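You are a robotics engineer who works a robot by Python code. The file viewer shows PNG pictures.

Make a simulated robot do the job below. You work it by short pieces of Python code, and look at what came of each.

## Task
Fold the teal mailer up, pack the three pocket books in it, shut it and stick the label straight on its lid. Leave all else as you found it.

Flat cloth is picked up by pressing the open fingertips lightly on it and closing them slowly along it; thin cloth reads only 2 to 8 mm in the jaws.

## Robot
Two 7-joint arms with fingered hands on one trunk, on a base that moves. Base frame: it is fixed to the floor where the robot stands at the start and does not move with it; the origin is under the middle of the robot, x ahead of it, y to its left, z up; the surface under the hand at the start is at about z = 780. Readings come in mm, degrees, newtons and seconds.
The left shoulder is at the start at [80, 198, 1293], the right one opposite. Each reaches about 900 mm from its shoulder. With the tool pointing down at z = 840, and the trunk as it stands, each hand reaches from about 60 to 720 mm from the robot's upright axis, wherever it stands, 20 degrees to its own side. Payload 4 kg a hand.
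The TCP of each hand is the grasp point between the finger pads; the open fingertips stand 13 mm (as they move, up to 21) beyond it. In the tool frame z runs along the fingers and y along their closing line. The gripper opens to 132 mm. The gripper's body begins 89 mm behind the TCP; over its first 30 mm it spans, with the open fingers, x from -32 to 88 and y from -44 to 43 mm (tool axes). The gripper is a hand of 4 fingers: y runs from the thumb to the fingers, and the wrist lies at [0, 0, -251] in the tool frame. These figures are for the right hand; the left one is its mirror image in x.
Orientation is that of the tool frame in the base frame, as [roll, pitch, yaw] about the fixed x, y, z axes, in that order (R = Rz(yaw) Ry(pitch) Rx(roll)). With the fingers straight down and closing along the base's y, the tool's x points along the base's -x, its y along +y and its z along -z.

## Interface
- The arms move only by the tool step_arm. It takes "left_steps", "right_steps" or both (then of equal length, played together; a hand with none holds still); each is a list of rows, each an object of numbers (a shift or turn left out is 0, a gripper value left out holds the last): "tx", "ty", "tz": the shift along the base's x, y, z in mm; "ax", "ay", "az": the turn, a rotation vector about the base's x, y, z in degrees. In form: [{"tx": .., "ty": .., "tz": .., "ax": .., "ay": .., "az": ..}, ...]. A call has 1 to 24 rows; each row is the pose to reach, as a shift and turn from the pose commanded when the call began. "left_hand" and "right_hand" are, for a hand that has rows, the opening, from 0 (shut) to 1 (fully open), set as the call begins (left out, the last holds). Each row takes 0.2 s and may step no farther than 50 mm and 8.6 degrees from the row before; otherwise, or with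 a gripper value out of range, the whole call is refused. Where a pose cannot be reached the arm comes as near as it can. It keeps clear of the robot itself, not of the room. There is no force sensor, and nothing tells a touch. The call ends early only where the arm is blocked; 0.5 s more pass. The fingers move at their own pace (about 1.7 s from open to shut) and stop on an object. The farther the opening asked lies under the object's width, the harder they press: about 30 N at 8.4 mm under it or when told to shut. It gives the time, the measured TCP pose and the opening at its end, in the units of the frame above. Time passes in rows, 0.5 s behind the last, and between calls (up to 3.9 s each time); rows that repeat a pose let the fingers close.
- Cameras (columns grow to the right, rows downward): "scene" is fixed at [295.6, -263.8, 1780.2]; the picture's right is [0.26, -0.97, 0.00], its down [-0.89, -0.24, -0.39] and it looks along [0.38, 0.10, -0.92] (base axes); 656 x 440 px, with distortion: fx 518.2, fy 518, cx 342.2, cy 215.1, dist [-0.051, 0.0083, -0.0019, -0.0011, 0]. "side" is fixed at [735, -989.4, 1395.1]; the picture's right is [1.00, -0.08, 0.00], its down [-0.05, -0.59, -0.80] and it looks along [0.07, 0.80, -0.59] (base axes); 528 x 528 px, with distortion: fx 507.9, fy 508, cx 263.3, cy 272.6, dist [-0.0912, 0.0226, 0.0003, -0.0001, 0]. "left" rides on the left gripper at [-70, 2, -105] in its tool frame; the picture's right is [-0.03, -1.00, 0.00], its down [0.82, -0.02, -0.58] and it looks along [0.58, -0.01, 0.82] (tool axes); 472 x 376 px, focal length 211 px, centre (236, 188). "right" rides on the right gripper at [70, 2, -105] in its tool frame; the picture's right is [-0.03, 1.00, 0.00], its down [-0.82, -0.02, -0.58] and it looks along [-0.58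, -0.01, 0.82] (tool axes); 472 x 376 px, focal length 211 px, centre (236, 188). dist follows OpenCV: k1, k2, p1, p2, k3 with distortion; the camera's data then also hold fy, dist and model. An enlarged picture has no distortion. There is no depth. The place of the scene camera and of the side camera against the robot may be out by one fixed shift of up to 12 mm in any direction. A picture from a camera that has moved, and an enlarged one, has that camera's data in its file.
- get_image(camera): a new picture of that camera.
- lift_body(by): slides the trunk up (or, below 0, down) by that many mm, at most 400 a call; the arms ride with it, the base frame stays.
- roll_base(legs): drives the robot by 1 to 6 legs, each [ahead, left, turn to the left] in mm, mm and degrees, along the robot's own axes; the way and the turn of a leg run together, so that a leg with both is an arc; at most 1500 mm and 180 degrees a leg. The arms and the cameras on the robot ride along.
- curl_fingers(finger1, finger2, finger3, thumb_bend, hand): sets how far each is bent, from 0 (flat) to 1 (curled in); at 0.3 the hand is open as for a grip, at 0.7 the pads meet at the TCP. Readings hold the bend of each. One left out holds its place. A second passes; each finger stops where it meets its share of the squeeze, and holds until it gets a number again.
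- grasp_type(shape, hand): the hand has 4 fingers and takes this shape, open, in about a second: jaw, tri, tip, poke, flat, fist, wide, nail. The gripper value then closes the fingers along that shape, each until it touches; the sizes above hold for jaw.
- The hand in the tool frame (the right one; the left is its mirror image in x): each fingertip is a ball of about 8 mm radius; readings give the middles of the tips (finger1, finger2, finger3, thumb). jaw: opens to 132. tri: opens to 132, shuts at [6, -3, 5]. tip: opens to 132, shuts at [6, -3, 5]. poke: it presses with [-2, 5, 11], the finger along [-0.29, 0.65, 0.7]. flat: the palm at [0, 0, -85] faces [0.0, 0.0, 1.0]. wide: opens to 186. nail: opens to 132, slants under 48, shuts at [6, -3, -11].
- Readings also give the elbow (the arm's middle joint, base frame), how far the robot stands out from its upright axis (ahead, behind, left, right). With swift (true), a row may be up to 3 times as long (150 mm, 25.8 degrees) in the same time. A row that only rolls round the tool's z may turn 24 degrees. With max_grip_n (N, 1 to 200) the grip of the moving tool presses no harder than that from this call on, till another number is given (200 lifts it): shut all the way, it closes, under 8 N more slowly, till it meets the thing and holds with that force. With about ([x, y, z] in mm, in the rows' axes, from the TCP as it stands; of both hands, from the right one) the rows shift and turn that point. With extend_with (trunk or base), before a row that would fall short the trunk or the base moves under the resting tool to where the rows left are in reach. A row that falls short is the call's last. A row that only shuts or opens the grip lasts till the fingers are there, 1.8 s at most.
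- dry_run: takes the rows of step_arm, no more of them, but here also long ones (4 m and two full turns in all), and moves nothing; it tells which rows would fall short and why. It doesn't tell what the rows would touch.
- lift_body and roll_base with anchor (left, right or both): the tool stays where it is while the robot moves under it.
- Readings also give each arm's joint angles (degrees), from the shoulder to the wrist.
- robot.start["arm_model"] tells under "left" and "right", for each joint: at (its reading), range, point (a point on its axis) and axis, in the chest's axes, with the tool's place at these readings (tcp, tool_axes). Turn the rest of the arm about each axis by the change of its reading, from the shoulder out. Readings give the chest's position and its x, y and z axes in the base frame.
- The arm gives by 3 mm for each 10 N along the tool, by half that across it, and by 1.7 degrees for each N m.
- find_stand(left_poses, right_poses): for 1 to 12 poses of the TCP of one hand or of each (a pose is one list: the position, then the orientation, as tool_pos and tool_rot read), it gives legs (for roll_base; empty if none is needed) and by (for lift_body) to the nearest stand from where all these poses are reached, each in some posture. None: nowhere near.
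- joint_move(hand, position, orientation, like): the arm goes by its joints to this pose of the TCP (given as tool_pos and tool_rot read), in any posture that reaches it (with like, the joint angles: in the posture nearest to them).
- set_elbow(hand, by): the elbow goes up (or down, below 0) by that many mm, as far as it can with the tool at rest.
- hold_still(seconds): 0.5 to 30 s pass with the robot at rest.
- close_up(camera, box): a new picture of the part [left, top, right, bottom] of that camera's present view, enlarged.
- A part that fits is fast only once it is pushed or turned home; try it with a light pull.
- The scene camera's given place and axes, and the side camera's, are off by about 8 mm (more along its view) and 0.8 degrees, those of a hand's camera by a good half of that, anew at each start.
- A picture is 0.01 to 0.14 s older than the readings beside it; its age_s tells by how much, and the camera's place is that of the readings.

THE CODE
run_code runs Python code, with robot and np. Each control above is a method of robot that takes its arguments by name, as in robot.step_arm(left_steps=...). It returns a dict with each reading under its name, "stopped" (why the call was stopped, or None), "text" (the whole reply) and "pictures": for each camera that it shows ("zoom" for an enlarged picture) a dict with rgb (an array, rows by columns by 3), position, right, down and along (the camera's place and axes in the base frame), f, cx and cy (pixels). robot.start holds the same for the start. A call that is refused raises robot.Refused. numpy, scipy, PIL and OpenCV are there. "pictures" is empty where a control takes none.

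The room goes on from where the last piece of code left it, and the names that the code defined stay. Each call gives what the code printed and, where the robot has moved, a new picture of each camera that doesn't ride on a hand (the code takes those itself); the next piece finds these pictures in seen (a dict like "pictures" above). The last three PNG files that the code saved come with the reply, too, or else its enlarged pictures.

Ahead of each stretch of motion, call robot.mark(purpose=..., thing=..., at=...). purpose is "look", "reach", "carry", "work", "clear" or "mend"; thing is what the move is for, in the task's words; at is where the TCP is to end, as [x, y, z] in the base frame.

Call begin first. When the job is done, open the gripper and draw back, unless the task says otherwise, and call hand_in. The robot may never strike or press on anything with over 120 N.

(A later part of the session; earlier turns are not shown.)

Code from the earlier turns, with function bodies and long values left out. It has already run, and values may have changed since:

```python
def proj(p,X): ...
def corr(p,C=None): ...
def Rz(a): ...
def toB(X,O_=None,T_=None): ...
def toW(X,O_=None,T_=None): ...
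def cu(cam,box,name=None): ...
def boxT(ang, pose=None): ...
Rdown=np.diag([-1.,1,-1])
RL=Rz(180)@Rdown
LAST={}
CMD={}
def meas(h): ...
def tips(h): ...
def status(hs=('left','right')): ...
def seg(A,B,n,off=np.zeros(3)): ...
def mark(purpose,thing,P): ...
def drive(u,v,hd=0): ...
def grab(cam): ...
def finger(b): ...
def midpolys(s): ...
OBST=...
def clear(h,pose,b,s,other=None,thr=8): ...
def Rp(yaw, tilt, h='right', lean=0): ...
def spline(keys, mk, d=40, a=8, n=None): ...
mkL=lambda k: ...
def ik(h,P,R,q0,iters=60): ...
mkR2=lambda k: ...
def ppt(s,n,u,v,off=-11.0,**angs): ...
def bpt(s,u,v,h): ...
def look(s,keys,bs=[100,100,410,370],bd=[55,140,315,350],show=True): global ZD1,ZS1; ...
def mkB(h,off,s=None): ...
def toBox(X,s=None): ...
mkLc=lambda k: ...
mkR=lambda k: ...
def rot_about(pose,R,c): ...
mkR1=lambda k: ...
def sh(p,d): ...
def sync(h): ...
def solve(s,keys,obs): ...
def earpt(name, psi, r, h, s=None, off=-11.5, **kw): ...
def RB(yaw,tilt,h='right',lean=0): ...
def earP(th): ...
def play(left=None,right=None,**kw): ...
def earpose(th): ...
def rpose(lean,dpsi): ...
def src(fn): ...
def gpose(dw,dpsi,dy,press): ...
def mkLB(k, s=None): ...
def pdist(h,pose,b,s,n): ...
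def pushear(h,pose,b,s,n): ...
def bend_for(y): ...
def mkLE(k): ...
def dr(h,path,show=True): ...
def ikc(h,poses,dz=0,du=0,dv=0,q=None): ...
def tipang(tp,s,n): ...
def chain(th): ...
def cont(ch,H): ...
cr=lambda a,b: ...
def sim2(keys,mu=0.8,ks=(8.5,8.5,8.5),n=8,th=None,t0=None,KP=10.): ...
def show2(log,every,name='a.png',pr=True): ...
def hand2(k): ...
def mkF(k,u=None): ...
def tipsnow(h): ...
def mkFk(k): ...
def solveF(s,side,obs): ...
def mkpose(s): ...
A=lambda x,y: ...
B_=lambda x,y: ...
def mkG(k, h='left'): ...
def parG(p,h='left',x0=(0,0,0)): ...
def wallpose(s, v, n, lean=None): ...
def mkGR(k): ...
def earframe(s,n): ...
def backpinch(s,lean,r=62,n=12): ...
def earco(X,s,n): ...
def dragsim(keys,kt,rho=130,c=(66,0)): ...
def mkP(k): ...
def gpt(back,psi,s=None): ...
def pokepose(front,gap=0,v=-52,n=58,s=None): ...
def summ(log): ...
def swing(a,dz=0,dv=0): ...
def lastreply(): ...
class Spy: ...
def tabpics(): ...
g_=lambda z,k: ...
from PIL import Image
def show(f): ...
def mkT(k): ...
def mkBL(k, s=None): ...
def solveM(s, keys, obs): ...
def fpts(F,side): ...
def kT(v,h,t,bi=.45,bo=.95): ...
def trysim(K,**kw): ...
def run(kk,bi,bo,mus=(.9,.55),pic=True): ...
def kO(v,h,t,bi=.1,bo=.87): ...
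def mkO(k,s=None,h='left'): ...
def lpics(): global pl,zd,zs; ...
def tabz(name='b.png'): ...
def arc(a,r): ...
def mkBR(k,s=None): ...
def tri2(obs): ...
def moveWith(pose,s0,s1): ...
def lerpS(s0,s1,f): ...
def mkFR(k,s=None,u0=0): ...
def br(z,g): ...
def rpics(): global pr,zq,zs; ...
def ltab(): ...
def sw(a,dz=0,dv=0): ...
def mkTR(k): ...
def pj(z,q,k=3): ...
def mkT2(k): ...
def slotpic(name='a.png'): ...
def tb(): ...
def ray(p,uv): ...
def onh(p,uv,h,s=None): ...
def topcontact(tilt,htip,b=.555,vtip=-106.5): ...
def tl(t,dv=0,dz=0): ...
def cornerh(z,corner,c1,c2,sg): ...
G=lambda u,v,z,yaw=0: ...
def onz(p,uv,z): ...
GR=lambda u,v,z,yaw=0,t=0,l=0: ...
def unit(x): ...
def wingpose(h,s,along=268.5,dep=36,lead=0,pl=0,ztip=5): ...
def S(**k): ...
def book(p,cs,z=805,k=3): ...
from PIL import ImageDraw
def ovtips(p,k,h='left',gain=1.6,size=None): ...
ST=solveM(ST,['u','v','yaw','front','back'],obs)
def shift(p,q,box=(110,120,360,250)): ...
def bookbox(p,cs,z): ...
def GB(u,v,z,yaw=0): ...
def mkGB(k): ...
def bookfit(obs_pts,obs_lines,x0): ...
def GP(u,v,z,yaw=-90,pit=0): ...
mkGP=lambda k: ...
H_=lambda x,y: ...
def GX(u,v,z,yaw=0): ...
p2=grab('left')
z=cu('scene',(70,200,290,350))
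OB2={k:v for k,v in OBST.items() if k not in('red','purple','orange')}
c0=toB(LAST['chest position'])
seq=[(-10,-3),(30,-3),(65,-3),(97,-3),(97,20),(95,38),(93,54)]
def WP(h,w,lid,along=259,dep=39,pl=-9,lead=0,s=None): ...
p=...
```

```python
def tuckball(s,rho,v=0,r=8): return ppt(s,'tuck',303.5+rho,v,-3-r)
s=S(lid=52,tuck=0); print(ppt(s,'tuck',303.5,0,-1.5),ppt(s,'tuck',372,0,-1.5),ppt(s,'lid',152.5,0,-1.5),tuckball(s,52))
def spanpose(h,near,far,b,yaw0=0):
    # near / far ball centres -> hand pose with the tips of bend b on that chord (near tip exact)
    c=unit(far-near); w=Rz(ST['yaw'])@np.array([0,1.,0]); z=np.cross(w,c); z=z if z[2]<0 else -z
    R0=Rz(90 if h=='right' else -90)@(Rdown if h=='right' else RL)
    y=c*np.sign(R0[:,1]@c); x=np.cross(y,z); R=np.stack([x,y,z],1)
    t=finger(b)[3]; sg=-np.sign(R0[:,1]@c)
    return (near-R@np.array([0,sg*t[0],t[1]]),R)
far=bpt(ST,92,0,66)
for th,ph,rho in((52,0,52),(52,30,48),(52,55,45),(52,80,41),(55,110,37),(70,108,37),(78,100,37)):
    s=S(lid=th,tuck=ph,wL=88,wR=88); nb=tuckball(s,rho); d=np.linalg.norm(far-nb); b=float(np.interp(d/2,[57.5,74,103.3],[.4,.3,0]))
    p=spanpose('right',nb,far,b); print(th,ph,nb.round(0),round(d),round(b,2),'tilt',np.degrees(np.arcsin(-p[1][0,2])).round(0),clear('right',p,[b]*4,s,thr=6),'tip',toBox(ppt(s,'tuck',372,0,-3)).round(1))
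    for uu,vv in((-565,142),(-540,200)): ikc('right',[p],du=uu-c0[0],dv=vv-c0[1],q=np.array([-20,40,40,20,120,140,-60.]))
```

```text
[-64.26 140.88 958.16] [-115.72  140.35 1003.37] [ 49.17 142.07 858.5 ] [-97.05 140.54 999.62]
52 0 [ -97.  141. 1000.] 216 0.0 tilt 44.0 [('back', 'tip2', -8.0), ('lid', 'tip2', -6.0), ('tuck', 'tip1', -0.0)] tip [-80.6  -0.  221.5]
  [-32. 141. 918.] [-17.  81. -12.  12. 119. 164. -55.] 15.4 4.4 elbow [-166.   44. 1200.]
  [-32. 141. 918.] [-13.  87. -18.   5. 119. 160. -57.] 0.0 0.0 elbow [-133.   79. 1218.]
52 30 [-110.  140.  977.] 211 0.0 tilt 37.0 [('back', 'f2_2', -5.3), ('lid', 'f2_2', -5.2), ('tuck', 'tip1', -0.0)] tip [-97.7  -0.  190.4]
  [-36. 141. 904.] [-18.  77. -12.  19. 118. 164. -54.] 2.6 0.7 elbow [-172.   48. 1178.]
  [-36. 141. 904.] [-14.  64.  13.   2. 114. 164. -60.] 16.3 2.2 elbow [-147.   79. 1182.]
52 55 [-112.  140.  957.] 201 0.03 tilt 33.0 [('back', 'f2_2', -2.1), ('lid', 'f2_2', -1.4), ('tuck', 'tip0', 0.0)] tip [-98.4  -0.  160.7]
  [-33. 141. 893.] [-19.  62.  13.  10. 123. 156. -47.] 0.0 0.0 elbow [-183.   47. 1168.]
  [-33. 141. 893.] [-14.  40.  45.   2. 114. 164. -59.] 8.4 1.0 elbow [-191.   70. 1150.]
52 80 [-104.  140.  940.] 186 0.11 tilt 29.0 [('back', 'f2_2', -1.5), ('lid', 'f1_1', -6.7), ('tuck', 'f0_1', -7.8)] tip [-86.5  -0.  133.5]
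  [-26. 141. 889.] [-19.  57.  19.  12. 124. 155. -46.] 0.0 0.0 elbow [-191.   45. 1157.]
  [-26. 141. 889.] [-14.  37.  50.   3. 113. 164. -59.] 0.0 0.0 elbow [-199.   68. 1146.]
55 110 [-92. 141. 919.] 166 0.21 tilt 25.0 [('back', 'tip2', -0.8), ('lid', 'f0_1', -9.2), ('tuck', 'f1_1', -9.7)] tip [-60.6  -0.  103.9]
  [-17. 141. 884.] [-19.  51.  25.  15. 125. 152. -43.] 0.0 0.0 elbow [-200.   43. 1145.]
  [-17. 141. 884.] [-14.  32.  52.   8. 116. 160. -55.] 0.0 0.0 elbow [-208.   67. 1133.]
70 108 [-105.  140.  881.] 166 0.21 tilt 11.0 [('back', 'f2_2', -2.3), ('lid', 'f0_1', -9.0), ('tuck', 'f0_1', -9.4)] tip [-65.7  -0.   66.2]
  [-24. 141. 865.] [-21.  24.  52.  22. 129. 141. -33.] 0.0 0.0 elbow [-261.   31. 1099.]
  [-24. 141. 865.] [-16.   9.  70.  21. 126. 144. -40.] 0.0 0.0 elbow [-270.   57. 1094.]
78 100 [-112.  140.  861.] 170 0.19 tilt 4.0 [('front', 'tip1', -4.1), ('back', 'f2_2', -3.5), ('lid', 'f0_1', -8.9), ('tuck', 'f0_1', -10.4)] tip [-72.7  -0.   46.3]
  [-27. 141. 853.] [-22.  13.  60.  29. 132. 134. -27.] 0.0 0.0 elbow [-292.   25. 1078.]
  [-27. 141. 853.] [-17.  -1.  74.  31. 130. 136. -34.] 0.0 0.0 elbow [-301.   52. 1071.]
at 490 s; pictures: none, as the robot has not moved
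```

```python
x,y,h0=LAST['robot x, y, heading']; base=toB([x,y,0]); c0=toB(LAST['chest position']); print(base.round(1),c0.round(1))
tg=np.array([-575,141.])-(c0-base)[:2]
mark('reach','lid wings of the mailer',meas('left')[0]+[tg[0]-base[0],tg[1]-base[1],0])
r=drive(tg[0],tg[1],0); print(r['text'][:200])
status()
z=cu('scene',(40,160,290,340),'s1.png'); zs=cu('side',(60,60,260,260)); br(z,1.5).resize((1312,888),Image.BICUBIC).save('a.png'); br(zs,1.4).resize((1056,1056),Image.BICUBIC).save('b.png')
```

```text
[-413.1  254.     0. ] [-409.2  253.9 1256.2]
time_s: 492.2
left_tool_pos: [343.1, -44.2, 907.7]
left_tool_rot: [-179.9, 0.1, -72.4]
left_finger_gap: 115.6
left_shape: wide
left_bend: [0.35, 0.36, 0.36, 0.35]
left_fingertips: [[-17.4, 65.0, 5.9],
left P [-207.6   26.7  907.7] err [0. 0. 0.] roterr [0. 0. 0.] gap 115.6 bend [0.35, 0.36, 0.36, 0.35] 
  q [-47.1, -12.9, 81.8, 45.8, 115.8, 152.8, -16.5] 
  tips [[-272.7, 43.7, 901.7], [-272.3, 8.2, 902.8], [-142.7, 8.9, 901.9], [-141.5, 44.5, 901.8]]
right P [-166.7 -304.7  865.3] err [0. 0. 0.] roterr [0. 0. 0.] gap 25.0 bend [0.5, 0.5, 0.74, 0.75] 
  q [36.8, -13.2, 70.3, 56.0, 118.2, 149.9, -8.1] 
  tips [[-184.0, -263.8, 860.0], [-148.2, -264.5, 861.3], [-148.7, -305.1, 865.4], [-184.7, -303.3, 865.9]]
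t 492.2 chest [-575.8  142.5 1257. ]
at 492 s; pictures: scene, side, s1.png, a.png, b.png
```

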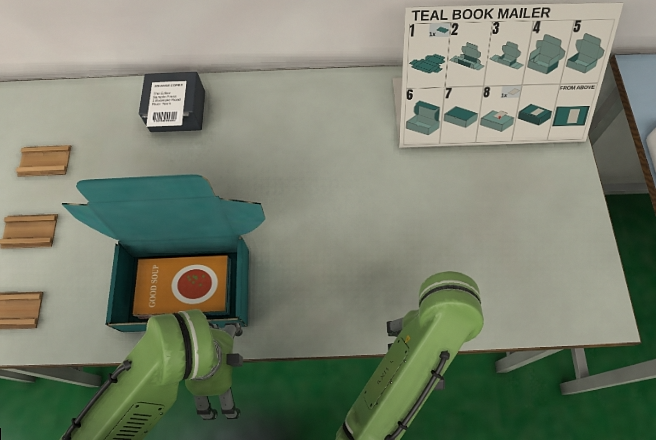

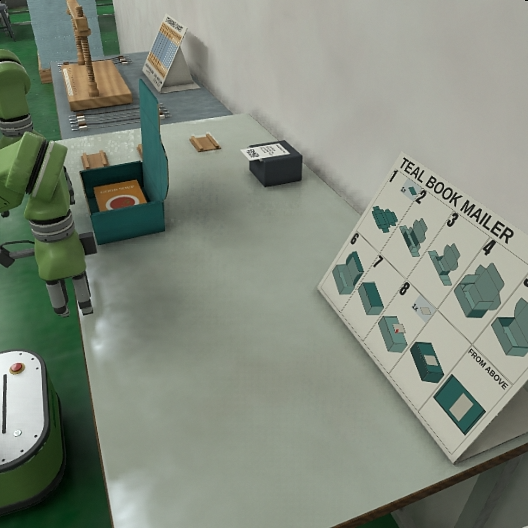

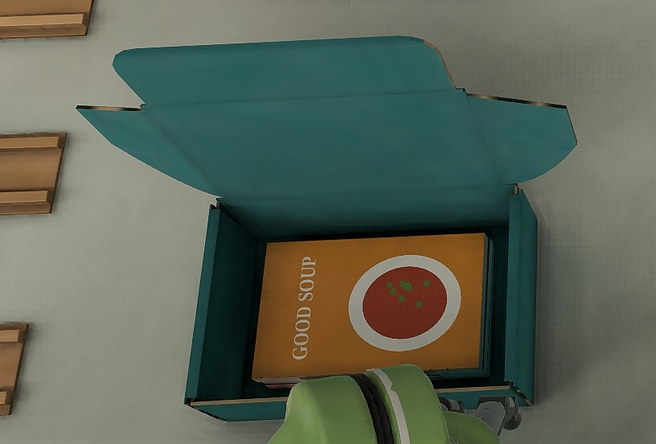

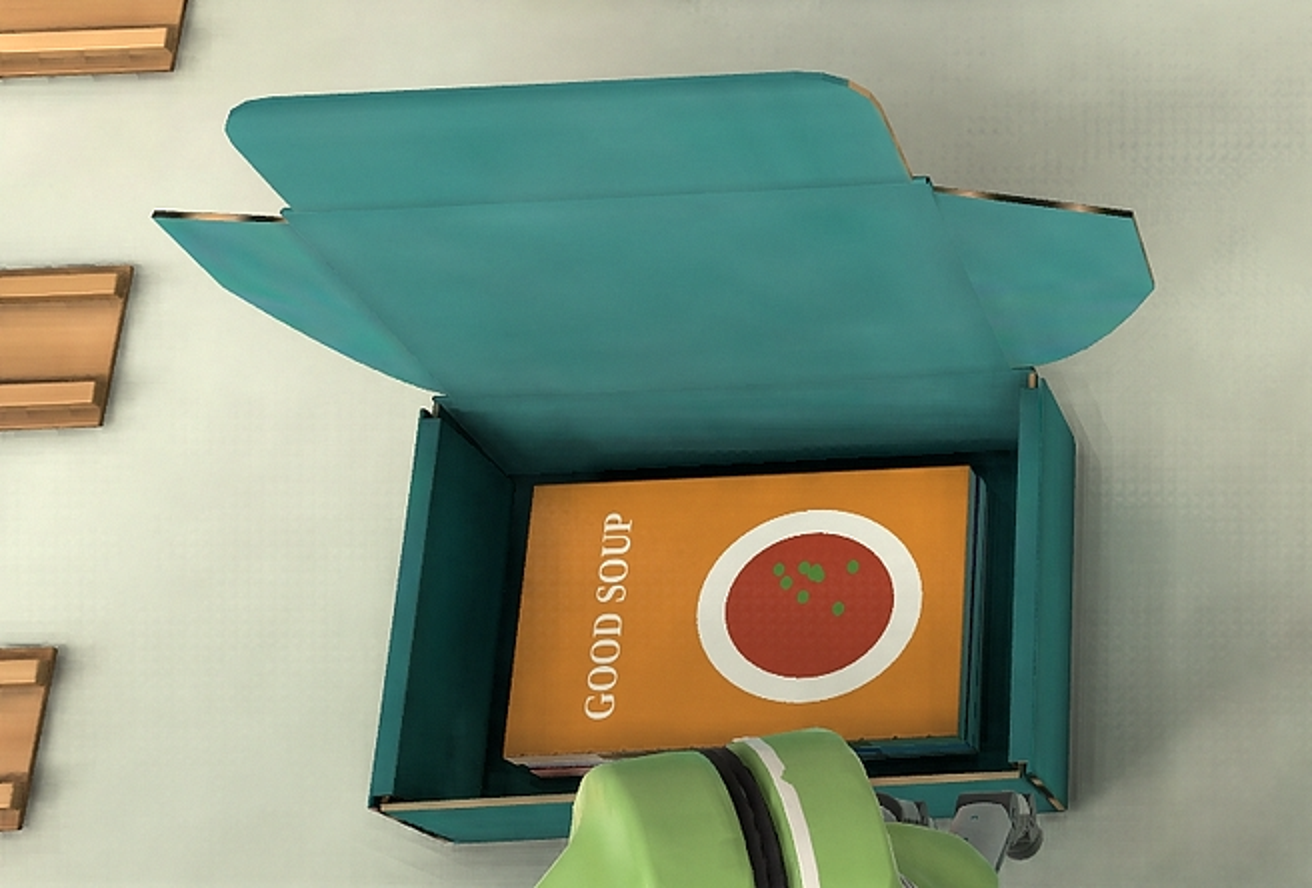

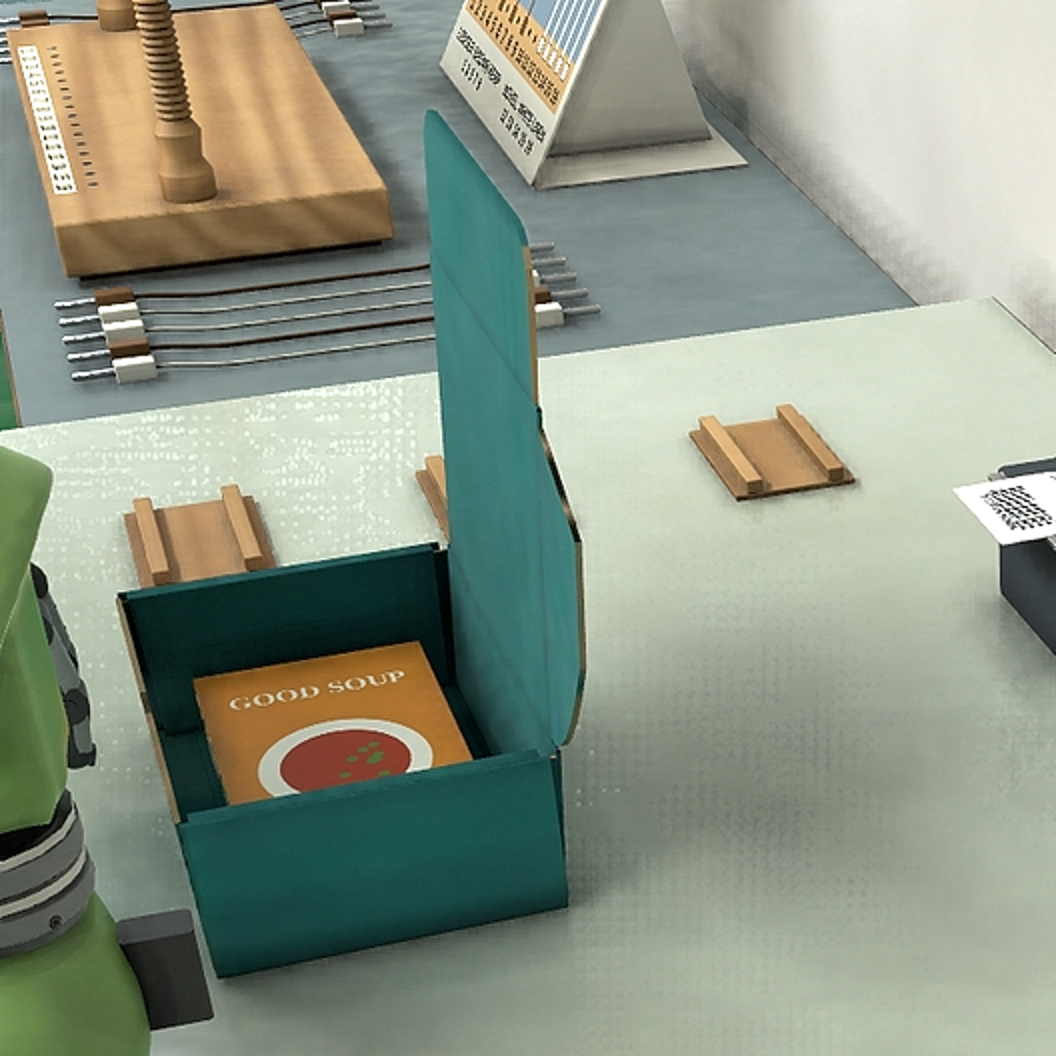

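```python
ob=[(z,B_(153,217),'wL',273.6,176.2,1.5),(z,B_(283,222),'wL',296,110.7,1.5),(z,B_(284,210),'lid',303.5,110.7,1.5),(z,B_(929,183),'lid',303.5,-110.7,1.5),
(z,B_(1132,218),'wR',273.6,-176.2,1.5),(z,B_(1152,288),'wR',218.5,-176.2,1.5),(z,B_(247,101),'tuck',372,88,-1.5),(z,B_(822,72),'tuck',372,-88,-1.5),
(z,B_(1075,445),'base',78,-123.5,-1.5),(z,B_(1069,808),'base',-78,-123.5,-1.5),
(zs,B_(219,977),'base',-78,-123.5,-1.5),(zs,B_(568,906),'base',78,-123.5,-1.5),(zs,B_(524,247),'tuck',355,-105,1.5),(zs,B_(574,543),'wR',273.6,-176.2,1.5),(zs,B_(579,668),'wR',218.5,-176.2,1.5),(zs,B_(536,407),'lid',303.5,-110.7,1.5)]
s1=solveM(S(tuck=0),['u','v','yaw','lid','back','wL','wR','tuck'],ob); print(s1)
def drawbox(p,s,k=2,g=1.5,pan=None):
    im=br(p,g).resize((p['rgb'].shape[1]*k,p['rgb'].shape[0]*k),Image.BICUBIC); d=ImageDraw.Draw(im); pc=corr(p)
    for n,P in midpolys(s).items():
        if pan and n not in pan: continue
        pts=[tuple((proj(pc,toW(X))+0.5)*k-0.5) for X in list(P)+[P[0]]]; d.line(pts,fill=(255,255,0),width=1)
    return im
drawbox(z,s1,pan=['lid','tuck','wL','wR','strL','strR','front','outR']).save('a.png'); drawbox(zs,s1,pan=['lid','tuck','wL','wR','strL','strR','front','outR']).save('b.png')
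```

```text
{'u': -34.0, 'v': 141.2, 'yaw': 0.8, 'lid': -0.7, 'back': 86.2, 'wL': -17.1, 'wR': 1.1, 'tuck': 1.0} res [-1.9 -1.1  2.3  0.5 -2.5  1.2 -1.3 -0.9 -1.  -0.2  0.2  0.7  3.8 -1.  -7.1  0.3  0.8 -1.5 -0.5  1.3  0.2  2.   1.9  1.3  0.4 16.7  0.2 -0.2  0.3  1.3  0.2
  2.2]
{'u': -34.0, 'v': 141.2, 'yaw': 0.8, 'front': 89.0, 'beR': 90, 'feR': 90, 'back': 86.2, 'lid': -0.7, 'feL': 90, 'beL': 90, 'wL': -17.1, 'outL': 90, 'strL': 90, 'inL': 90, 'pitch': 0, 'roll': 0, 'dz': 0, 'outR': 90, 'strR': 90, 'inR': 90, 'wR': 1.1, 'tuck': 1.0}
at 492 s; pictures: a.png, b.png
```

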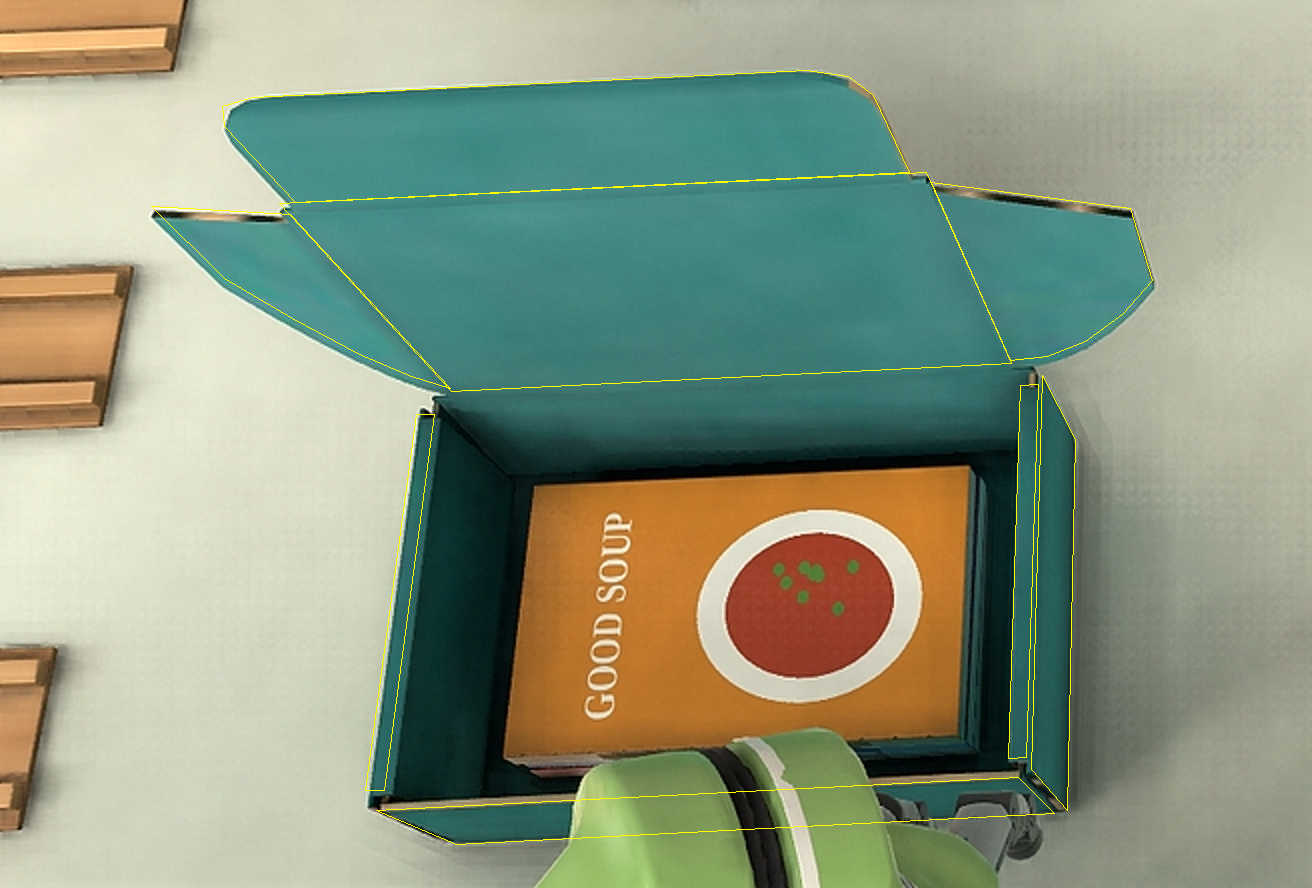

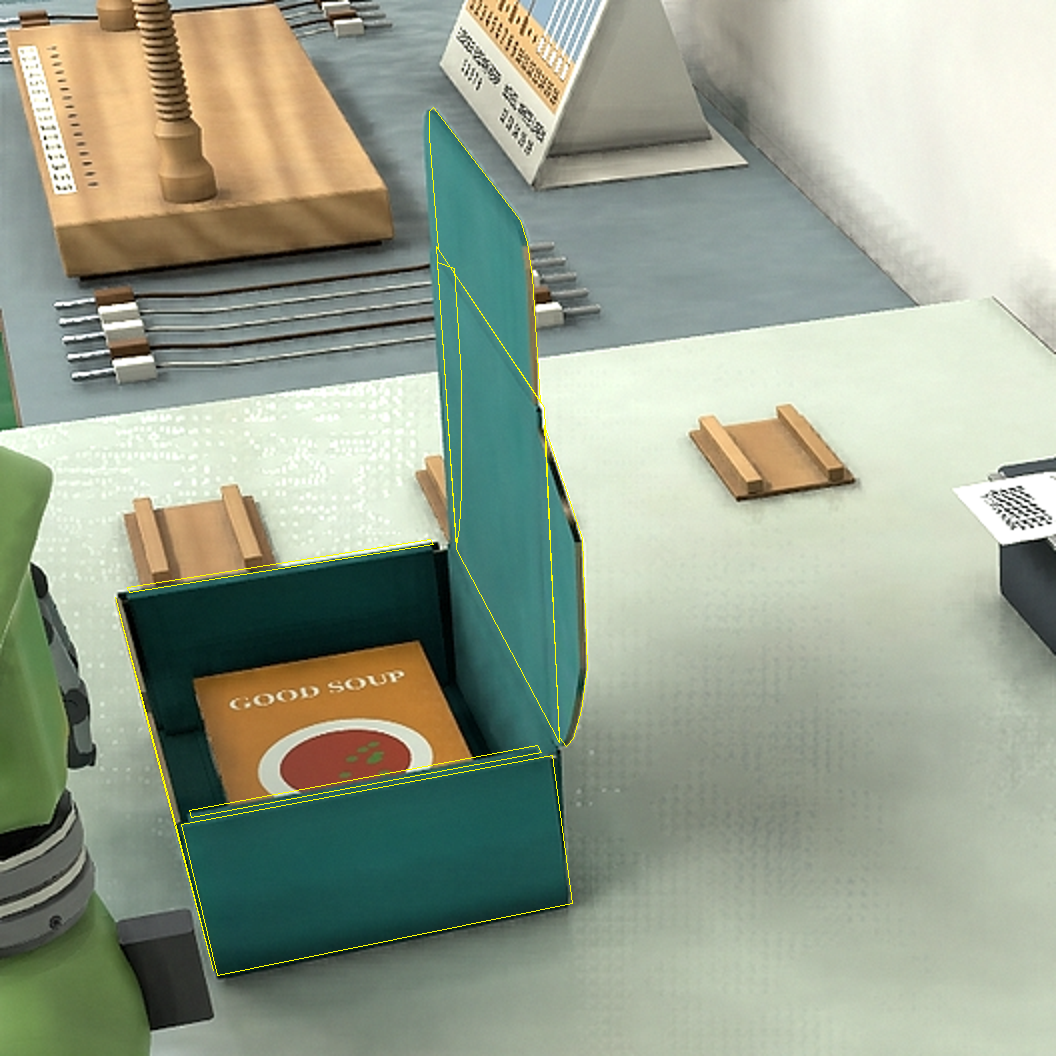

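```python
ST.update(u=-34.2,v=141.2,yaw=0.7,back=86.5,lid=-1.0,wL=-14,wR=0.5,tuck=0)
W0={'left':-14,'right':0.5}
back=lambda p,d:(p[0]-d*p[1][:,2],p[1])
gp={h:WP(h,W0[h],-1.0,pl=-8)[0] for h in W0}
pre={h:back(gp[h],48) for h in W0}
kL0=parG(CMD['left'],'left',(-90,0,0)); kL1=parG(pre['left'],'left',(-100,0,0)); print(np.round(kL0,1),np.round(kL1,1))
kR0=parG(CMD['right'],'right',(0,0,0)); kR1=parG(pre['right'],'right',(90,0,0)); print(np.round(kR0,1),np.round(kR1,1))
kL=[kL0,(-120,170,985,-94,0,kL1[5]*.5),(-10,283,1030,-101,kL1[4],kL1[5]),(kL1[0]-12,kL1[1]+5,kL1[2]+10)+kL1[3:],kL1]
kR=[kR0,(-70,-170,960,45,0,kR1[5]*.5),(20,-45,1026,84,kR1[4],kR1[5]),(kR1[0]-8,kR1[1]-8,kR1[2]+8)+kR1[3:],kR1]
n=max(len(spline(kL,mkG,42,8)),len(spline(kR,mkGR,42,8)))
pL=spline(kL,mkG,42,8,n); pR=spline(kR,mkGR,42,8,n); print(n)
for a,b in zip(pL,pR):
    c=clear('left',a,[.5]*4,ST,other=(b,[.3]*4),thr=14); d=clear('right',b,[.45]*4,ST,thr=14)
    if c or d: print(a[0].round(0),c,b[0].round(0),d)
for h in W0:
    for d in (48,30,15,0): print(h,d,clear(h,back(gp[h],d),[.55]*4,ST,thr=12))
dr('left',pL+[gp['left']]); dr('right',pR+[gp['right']])
```

```text
[-207.6   26.7  907.7  -89.6   -0.1    0.1] [  70.1  298.2 1015.  -103.3    4.4   -9.1]
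[-166.7 -304.7  865.3   -0.7    0.2    0.4] [  62.3  -14.7 1015.9   90.2    4.5   -8. ]
12
[   4.  289. 1030.] [('tuck', 'f2_1', 6.4)] [   2.  -63. 1023.] []
left 48 []
left 30 []
left 15 []
left 0 []
right 48 []
right 30 []
right 15 []
right 0 []
14 left hand would fall short: row 4, 5, 6, 7, 8, 9, 10 (row 4: joint 3, 6 at its end (1 is at the shoulder); short by 31.0 mm and 1.0 degrees; another posture of the arm reaches the last pose; with extend_with the robot looks for a place from which the rows are in reach)
14 right hand would fall short: row 11, 12, 13, 14 (row 11: the arm would meet the other arm; short by 10.0 mm and 2.0 degrees; no clear posture reaches the last pose from here; it does with the base 71.0 mm ahead and 71.0 to the left; it does with the tool turned by [14.0, 4.0, -1.0] degrees about the base axes; with extend_with the robot looks for a place from which the rows are in reach)
at 492 s; pictures: scene, side
```

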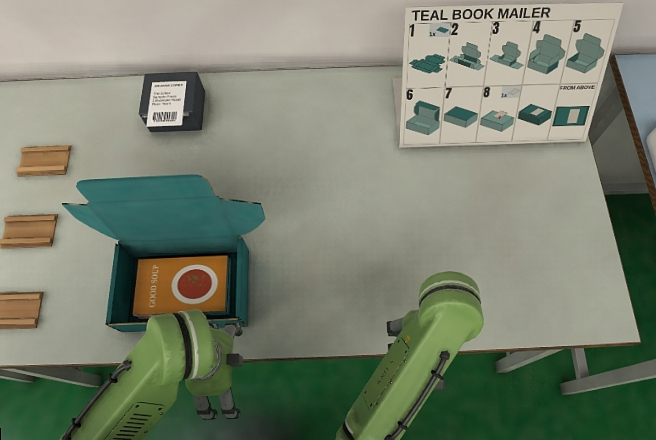

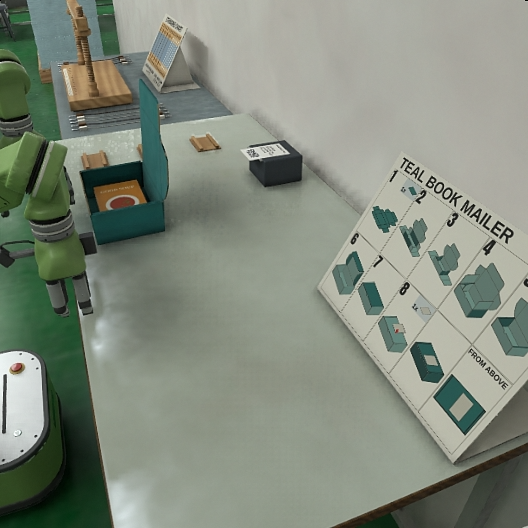

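```python
kL=[kL0,(-120,170,975,-94,-14,kL1[5]*.5),(-10,290,1028,-101,-10,kL1[5]),(kL1[0]-16,kL1[1]+6,kL1[2]+10,kL1[3],1,kL1[5]),kL1]
kR=[kR0,(-70,-170,955,45,-8,kR1[5]*.5+4),(20,-45,1024,84,-5,kR1[5]),(kR1[0]-10,kR1[1]-8,kR1[2]+8,kR1[3],2,kR1[5]),kR1]
n=max(len(spline(kL,mkG,42,8)),len(spline(kR,mkGR,42,8)))
pL=spline(kL,mkG,42,8,n); pR=spline(kR,mkGR,42,8,n); print(n)
for a,b in zip(pL,pR):
    c=clear('left',a,[.5]*4,ST,other=(b,[.3]*4),thr=14); d=clear('right',b,[.45]*4,ST,thr=14)
    if c or d: print(a[0].round(0),c,b[0].round(0),d)
ikc('left',pL); ikc('right',pR)
play(left=pL+[gp['left']],right=pR+[gp['right']],dry=True)
```

```text
13
[   8.  296. 1028.] [('tuck', 'f2_1', 13.5)] [  11.  -54. 1023.] []
  [-193.   55.  921.] [-45. -19.  84.  52. 114. 152. -20.] 0.0 0.0 elbow [-416.  260. 1062.]
  [-178.   82.  934.] [-41. -23.  85.  60. 112. 152. -25.] 0.0 0.0 elbow [-422.  274. 1055.]
  [-162.  109.  947.] [-37. -26.  85.  66. 112. 152. -30.] 0.0 0.0 elbow [-425.  286. 1050.]
  [-144.  136.  959.] [-32. -27.  85.  70. 113. 152. -36.] 0.0 0.0 elbow [-424.  294. 1048.]
  [-126.  162.  971.] [-26. -26.  85.  70. 115. 153. -42.] 0.0 0.0 elbow [-417.  301. 1050.]
  [-107.  188.  983.] [-20. -24.  86.  68. 116. 155. -50.] 0.0 0.0 elbow [-406.  306. 1057.]
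  [-89. 214. 996.] [-15. -21.  88.  64. 116. 157. -58.] 0.0 0.0 elbow [-391.  312. 1067.]
  [ -70.  239. 1009.] [ -9. -16.  89.  58. 117. 160. -65.] 0.0 0.0 elbow [-374.  320. 1081.]
  [ -49.  263. 1020.] [ -4. -10.  90.  49. 119. 161. -71.] 0.0 0.0 elbow [-354.  328. 1098.]
  [ -23.  284. 1027.] [ -1.  -1.  89.  38. 123. 159. -73.] 0.0 0.0 elbow [-329.  336. 1119.]
  [   8.  296. 1028.] [  1.  13.  84.  24. 128. 153. -71.] 0.0 0.0 elbow [-297.  341. 1149.]
  [  41.  303. 1026.] [  1.  32.  69.  14. 126. 153. -74.] 0.0 0.0 elbow [-249.  342. 1180.]
  [  70.  298. 1015.] [ -0.  50.  45.  14. 125. 153. -73.] 0.0 0.0 elbow [-203.  336. 1199.]
  [-152. -284.  880.] [ 32. -18.  80.  49. 121. 144.  -7.] 0.0 0.0 elbow [-401. -116. 1051.]
  [-136. -262.  896.] [ 28. -18.  82.  51. 118. 146. -12.] 0.0 0.0 elbow [-398. -108. 1054.]
  [-120. -240.  910.] [ 23. -18.  83.  52. 115. 148. -17.] 0.0 0.0 elbow [-393. -101. 1057.]
  [-104. -218.  925.] [ 19. -17.  83.  52. 113. 150. -23.] 0.0 0.0 elbow [-387.  -95. 1061.]
  [ -88. -194.  940.] [ 16. -16.  84.  51. 112. 151. -28.] 0.0 0.0 elbow [-378.  -89. 1067.]
  [ -71. -171.  954.] [ 12. -13.  85.  49. 111. 152. -33.] 0.0 0.0 elbow [-368.  -84. 1076.]
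  [ -55. -148.  970.] [ 10. -10.  86.  46. 112. 154. -39.] 0.0 0.0 elbow [-357.  -80. 1086.]
  [ -40. -125.  986.] [  8.  -6.  87.  43. 113. 155. -44.] 0.0 0.0 elbow [-346.  -77. 1097.]
  [ -26. -102. 1001.] [  7.  -2.  87.  39. 116. 155. -49.] 0.0 0.0 elbow [-334.  -75. 1110.]
  [ -10.  -79. 1014.] [  5.   4.  86.  33. 120. 155. -53.] 0.0 0.0 elbow [-319.  -72. 1127.]
  [  11.  -54. 1023.] [  3.  13.  84.  24. 125. 151. -55.] 0.0 0.0 elbow [-299.  -67. 1147.]
  [  36.  -34. 1024.] [  1.  26.  74.  16. 126. 151. -58.] 0.0 0.0 elbow [-264.  -61. 1170.]
  [  62.  -15. 1016.] [ -1.  45.  51.  14. 125. 153. -60.] 0.0 0.0 elbow [-217.  -52. 1192.]
in reach
at 492 s; pictures: scene, side
```

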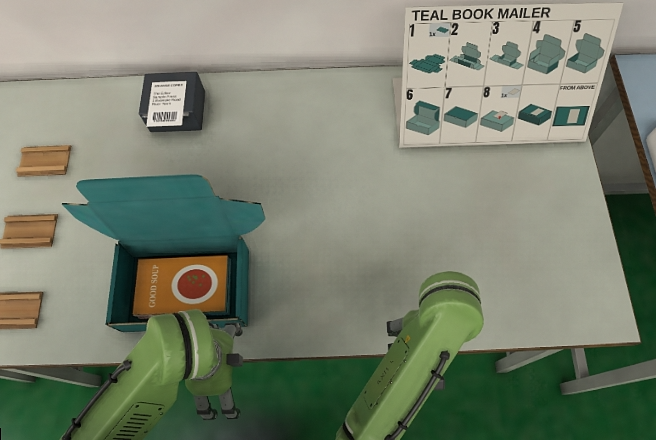

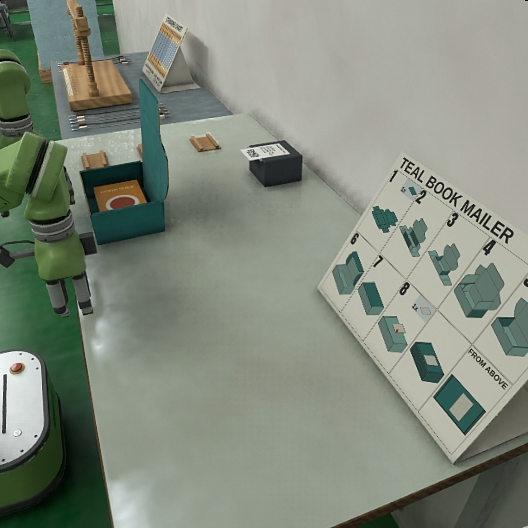

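```python
mark('reach','lid wings of the mailer',gp['left'][0])
play(left=pL,right=pR,left_hand=50/186,right_hand=50/132)
status(); print(LAST['left_shape'],LAST['right_shape'])
pl_=grab('left'); pr_=grab('right')
drawbox(pl_,ST,g=1.3,pan=['lid','tuck','wL']).save('a.png'); drawbox(pr_,ST,g=1.3,pan=['lid','tuck','wR']).save('b.png')
z=cu('scene',(20,110,320,310)); drawbox(z,ST,pan=['wL','wR']).save('c.png')
```

```text
left P [  72.2  300.5 1013.8] err [ 2.1  2.3 -1.2] roterr [-0.3 -0.1 -0.1] gap 49.4 bend [0.55, 0.55, 0.55, 0.55] 
  q [-0.4, 48.7, 45.5, 15.1, 123.9, 153.8, -74.1] 
  tips [[43.3, 325.2, 1008.2], [35.5, 290.7, 1014.6], [99.1, 274.8, 1009.8], [107.9, 309.5, 1003.5]]
right P [  63.4  -17.4 1015.1] err [ 1.  -2.7 -0.8] roterr [-0.1  0.2 -0.1] gap 49.0 bend [0.55, 0.55, 0.55, 0.55] 
  q [-0.5, 43.9, 53.0, 13.2, 125.2, 151.9, -59.7] 
  tips [[30.3, -34.7, 1010.4], [30.5, 0.2, 1015.3], [96.4, 1.1, 1009.9], [95.9, -34.0, 1005.2]]
t 496.2 chest [-572.4  144.  1259.5]
wide tip
at 496 s; pictures: scene, side, a.png, b.png, c.png
```

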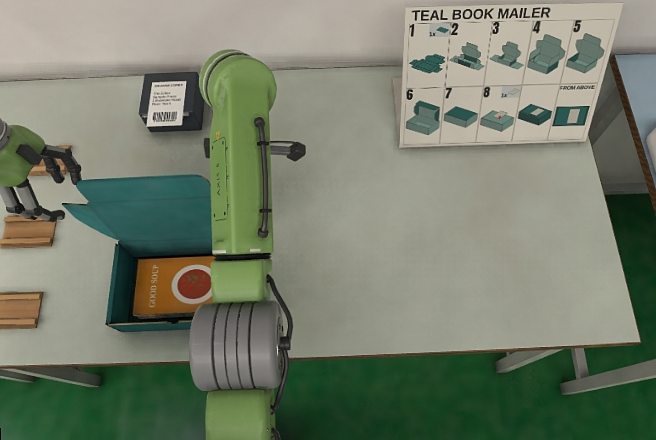

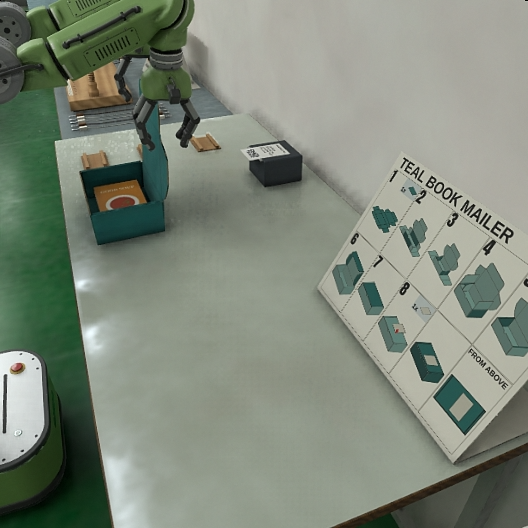

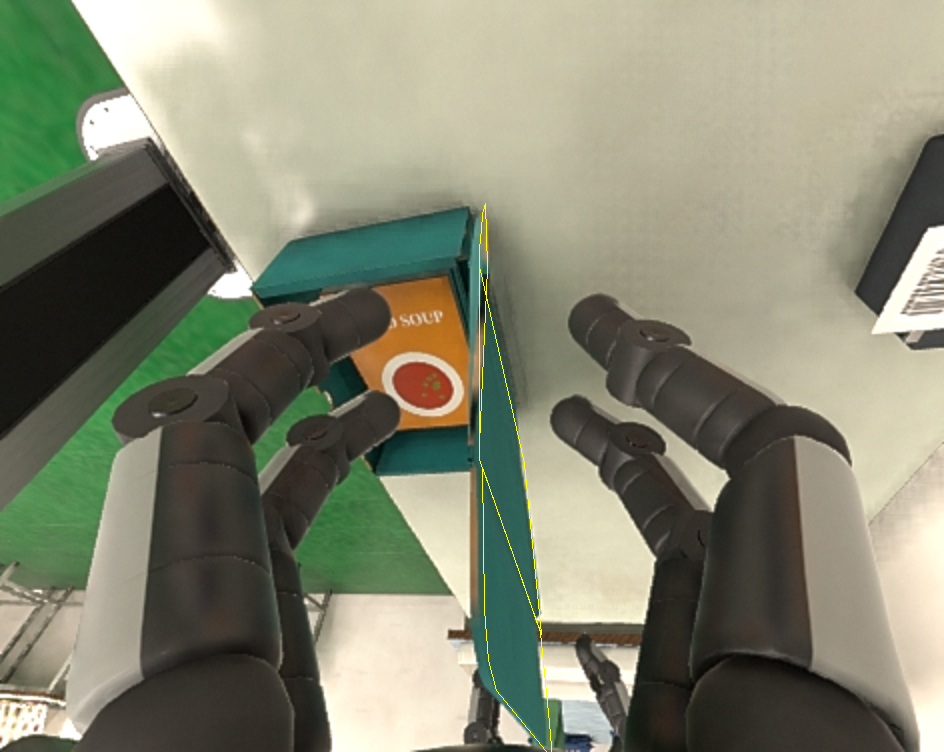

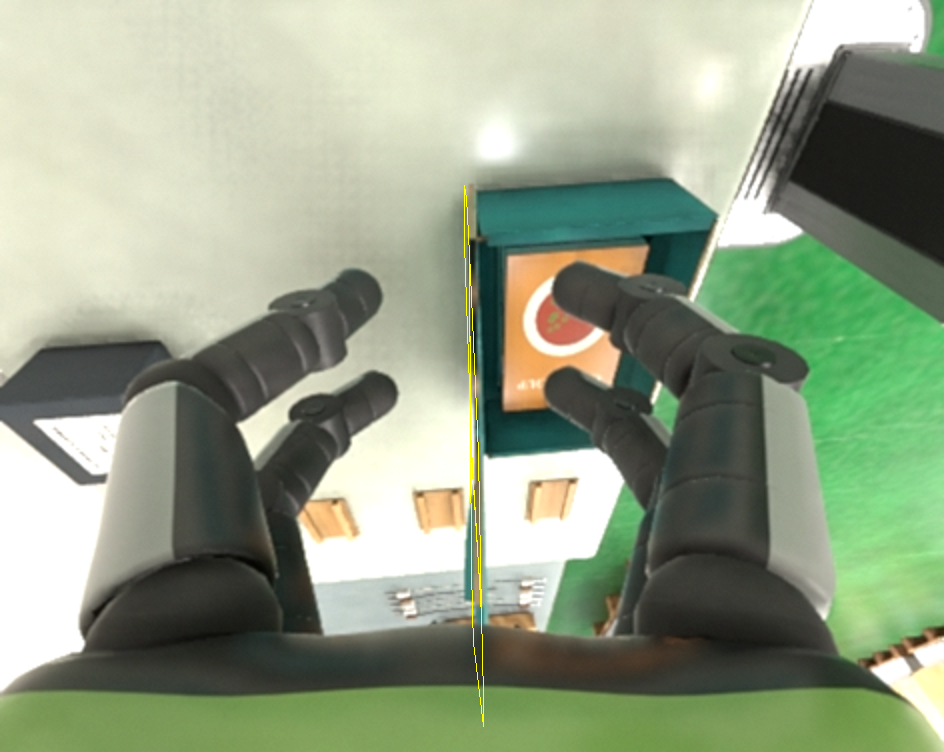

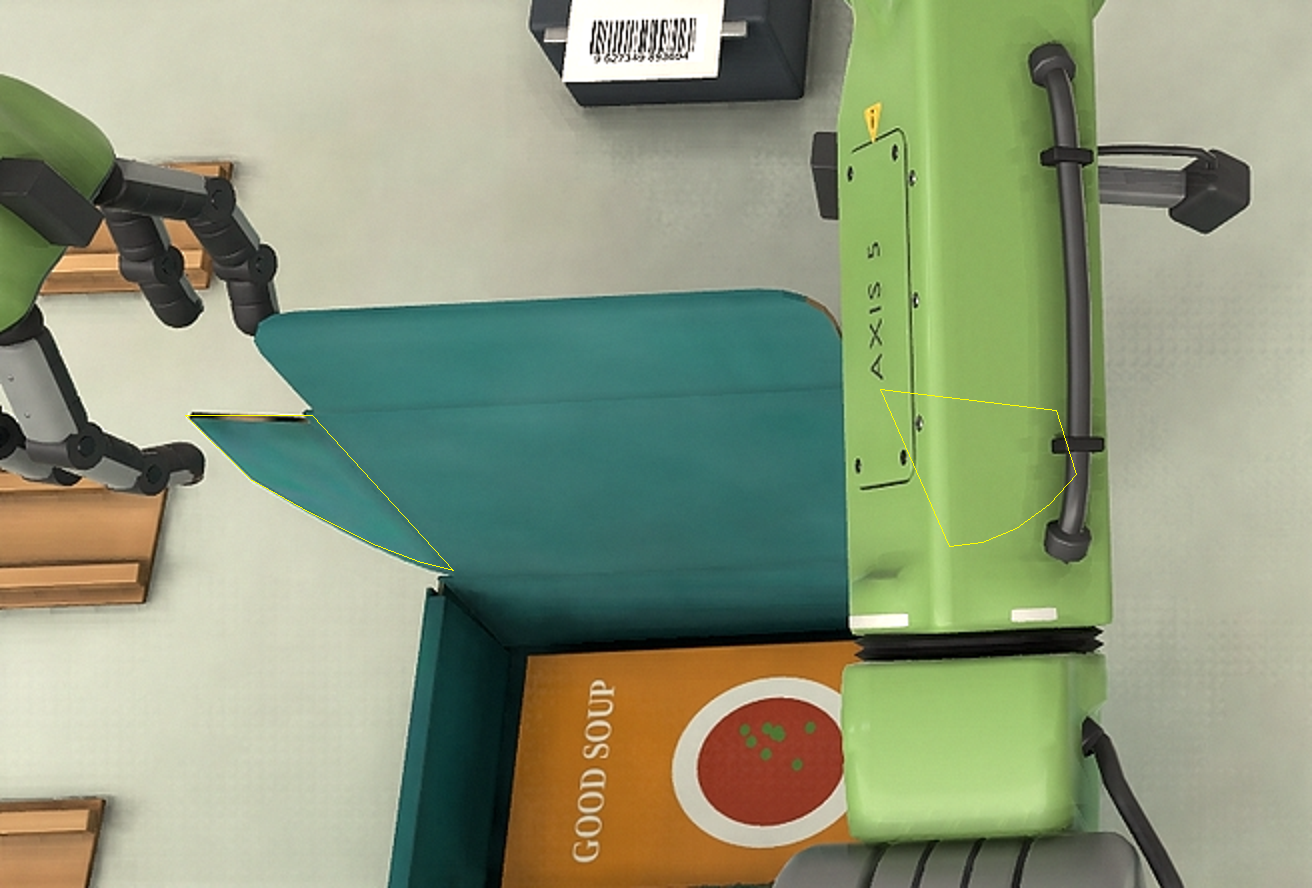

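```python
mark('reach','lid wings of the mailer',gp['left'][0])
gc={'left':sh(gp['left'],(-1.0,-1.5,0)),'right':sh(gp['right'],(-0.5,1.5,0))}
play(left=seg(CMD['left'],gc['left'],3),right=seg(CMD['right'],gc['right'],3),left_hand=24/186,right_hand=30/132)
status()
def inwing(h,s=None):
    s=s or ST; R,t=boxT(s,mkpose(s))['wL' if h=='left' else 'wR']; return [((X-t)@R+[0,0,1.5]).round(1).tolist() for X in tips(h)]
for h in W0: print(h,inwing(h))
pl_=grab('left'); pr_=grab('right')
drawbox(pl_,ST,g=1.3,pan=['lid','tuck','wL']).save('a.png'); drawbox(pr_,ST,g=1.3,pan=['lid','tuck','wR']).save('b.png')
zs=cu('side',(90,70,220,200)); drawbox(zs,ST,pan=['wR']).save('c.png')
```

```text
left P [ 64.6 290.8 969.3] err [0.8 0.7 1.6] roterr [-0.2  0.  -0.1] gap 23.6 bend [0.63, 0.63, 0.62, 0.63] 
  q [-1.3, 41.9, 44.0, 22.2, 126.6, 150.6, -70.7] 
  tips [[49.3, 312.4, 962.9], [41.1, 276.9, 968.5], [79.7, 268.3, 965.9], [86.8, 302.6, 958.2]]
right P [ 56.6  -7.7 967.9] err [-1.4 -1.1 -0.6] roterr [-0.   0.3 -0.2] gap 30.4 bend [0.61, 0.61, 0.61, 0.61] 
  q [-1.3, 37.1, 50.8, 20.7, 128.3, 148.1, -55.9] 
  tips [[33.4, -24.3, 962.6], [33.8, 11.5, 968.0], [78.9, 10.0, 963.9], [78.8, -25.2, 958.2]]
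t 497.9 chest [-572.2  144.  1259.4]
left [[257.9, 167.2, 21.0], [262.9, 130.6, 21.2], [263.3, 131.1, -18.4], [256.2, 166.2, -18.0]]
right [[256.0, -166.5, 26.2], [261.6, -130.7, 26.1], [260.9, -132.4, -19.2], [255.3, -167.6, -19.4]]
at 498 s; pictures: scene, side, a.png, b.png, c.png
```

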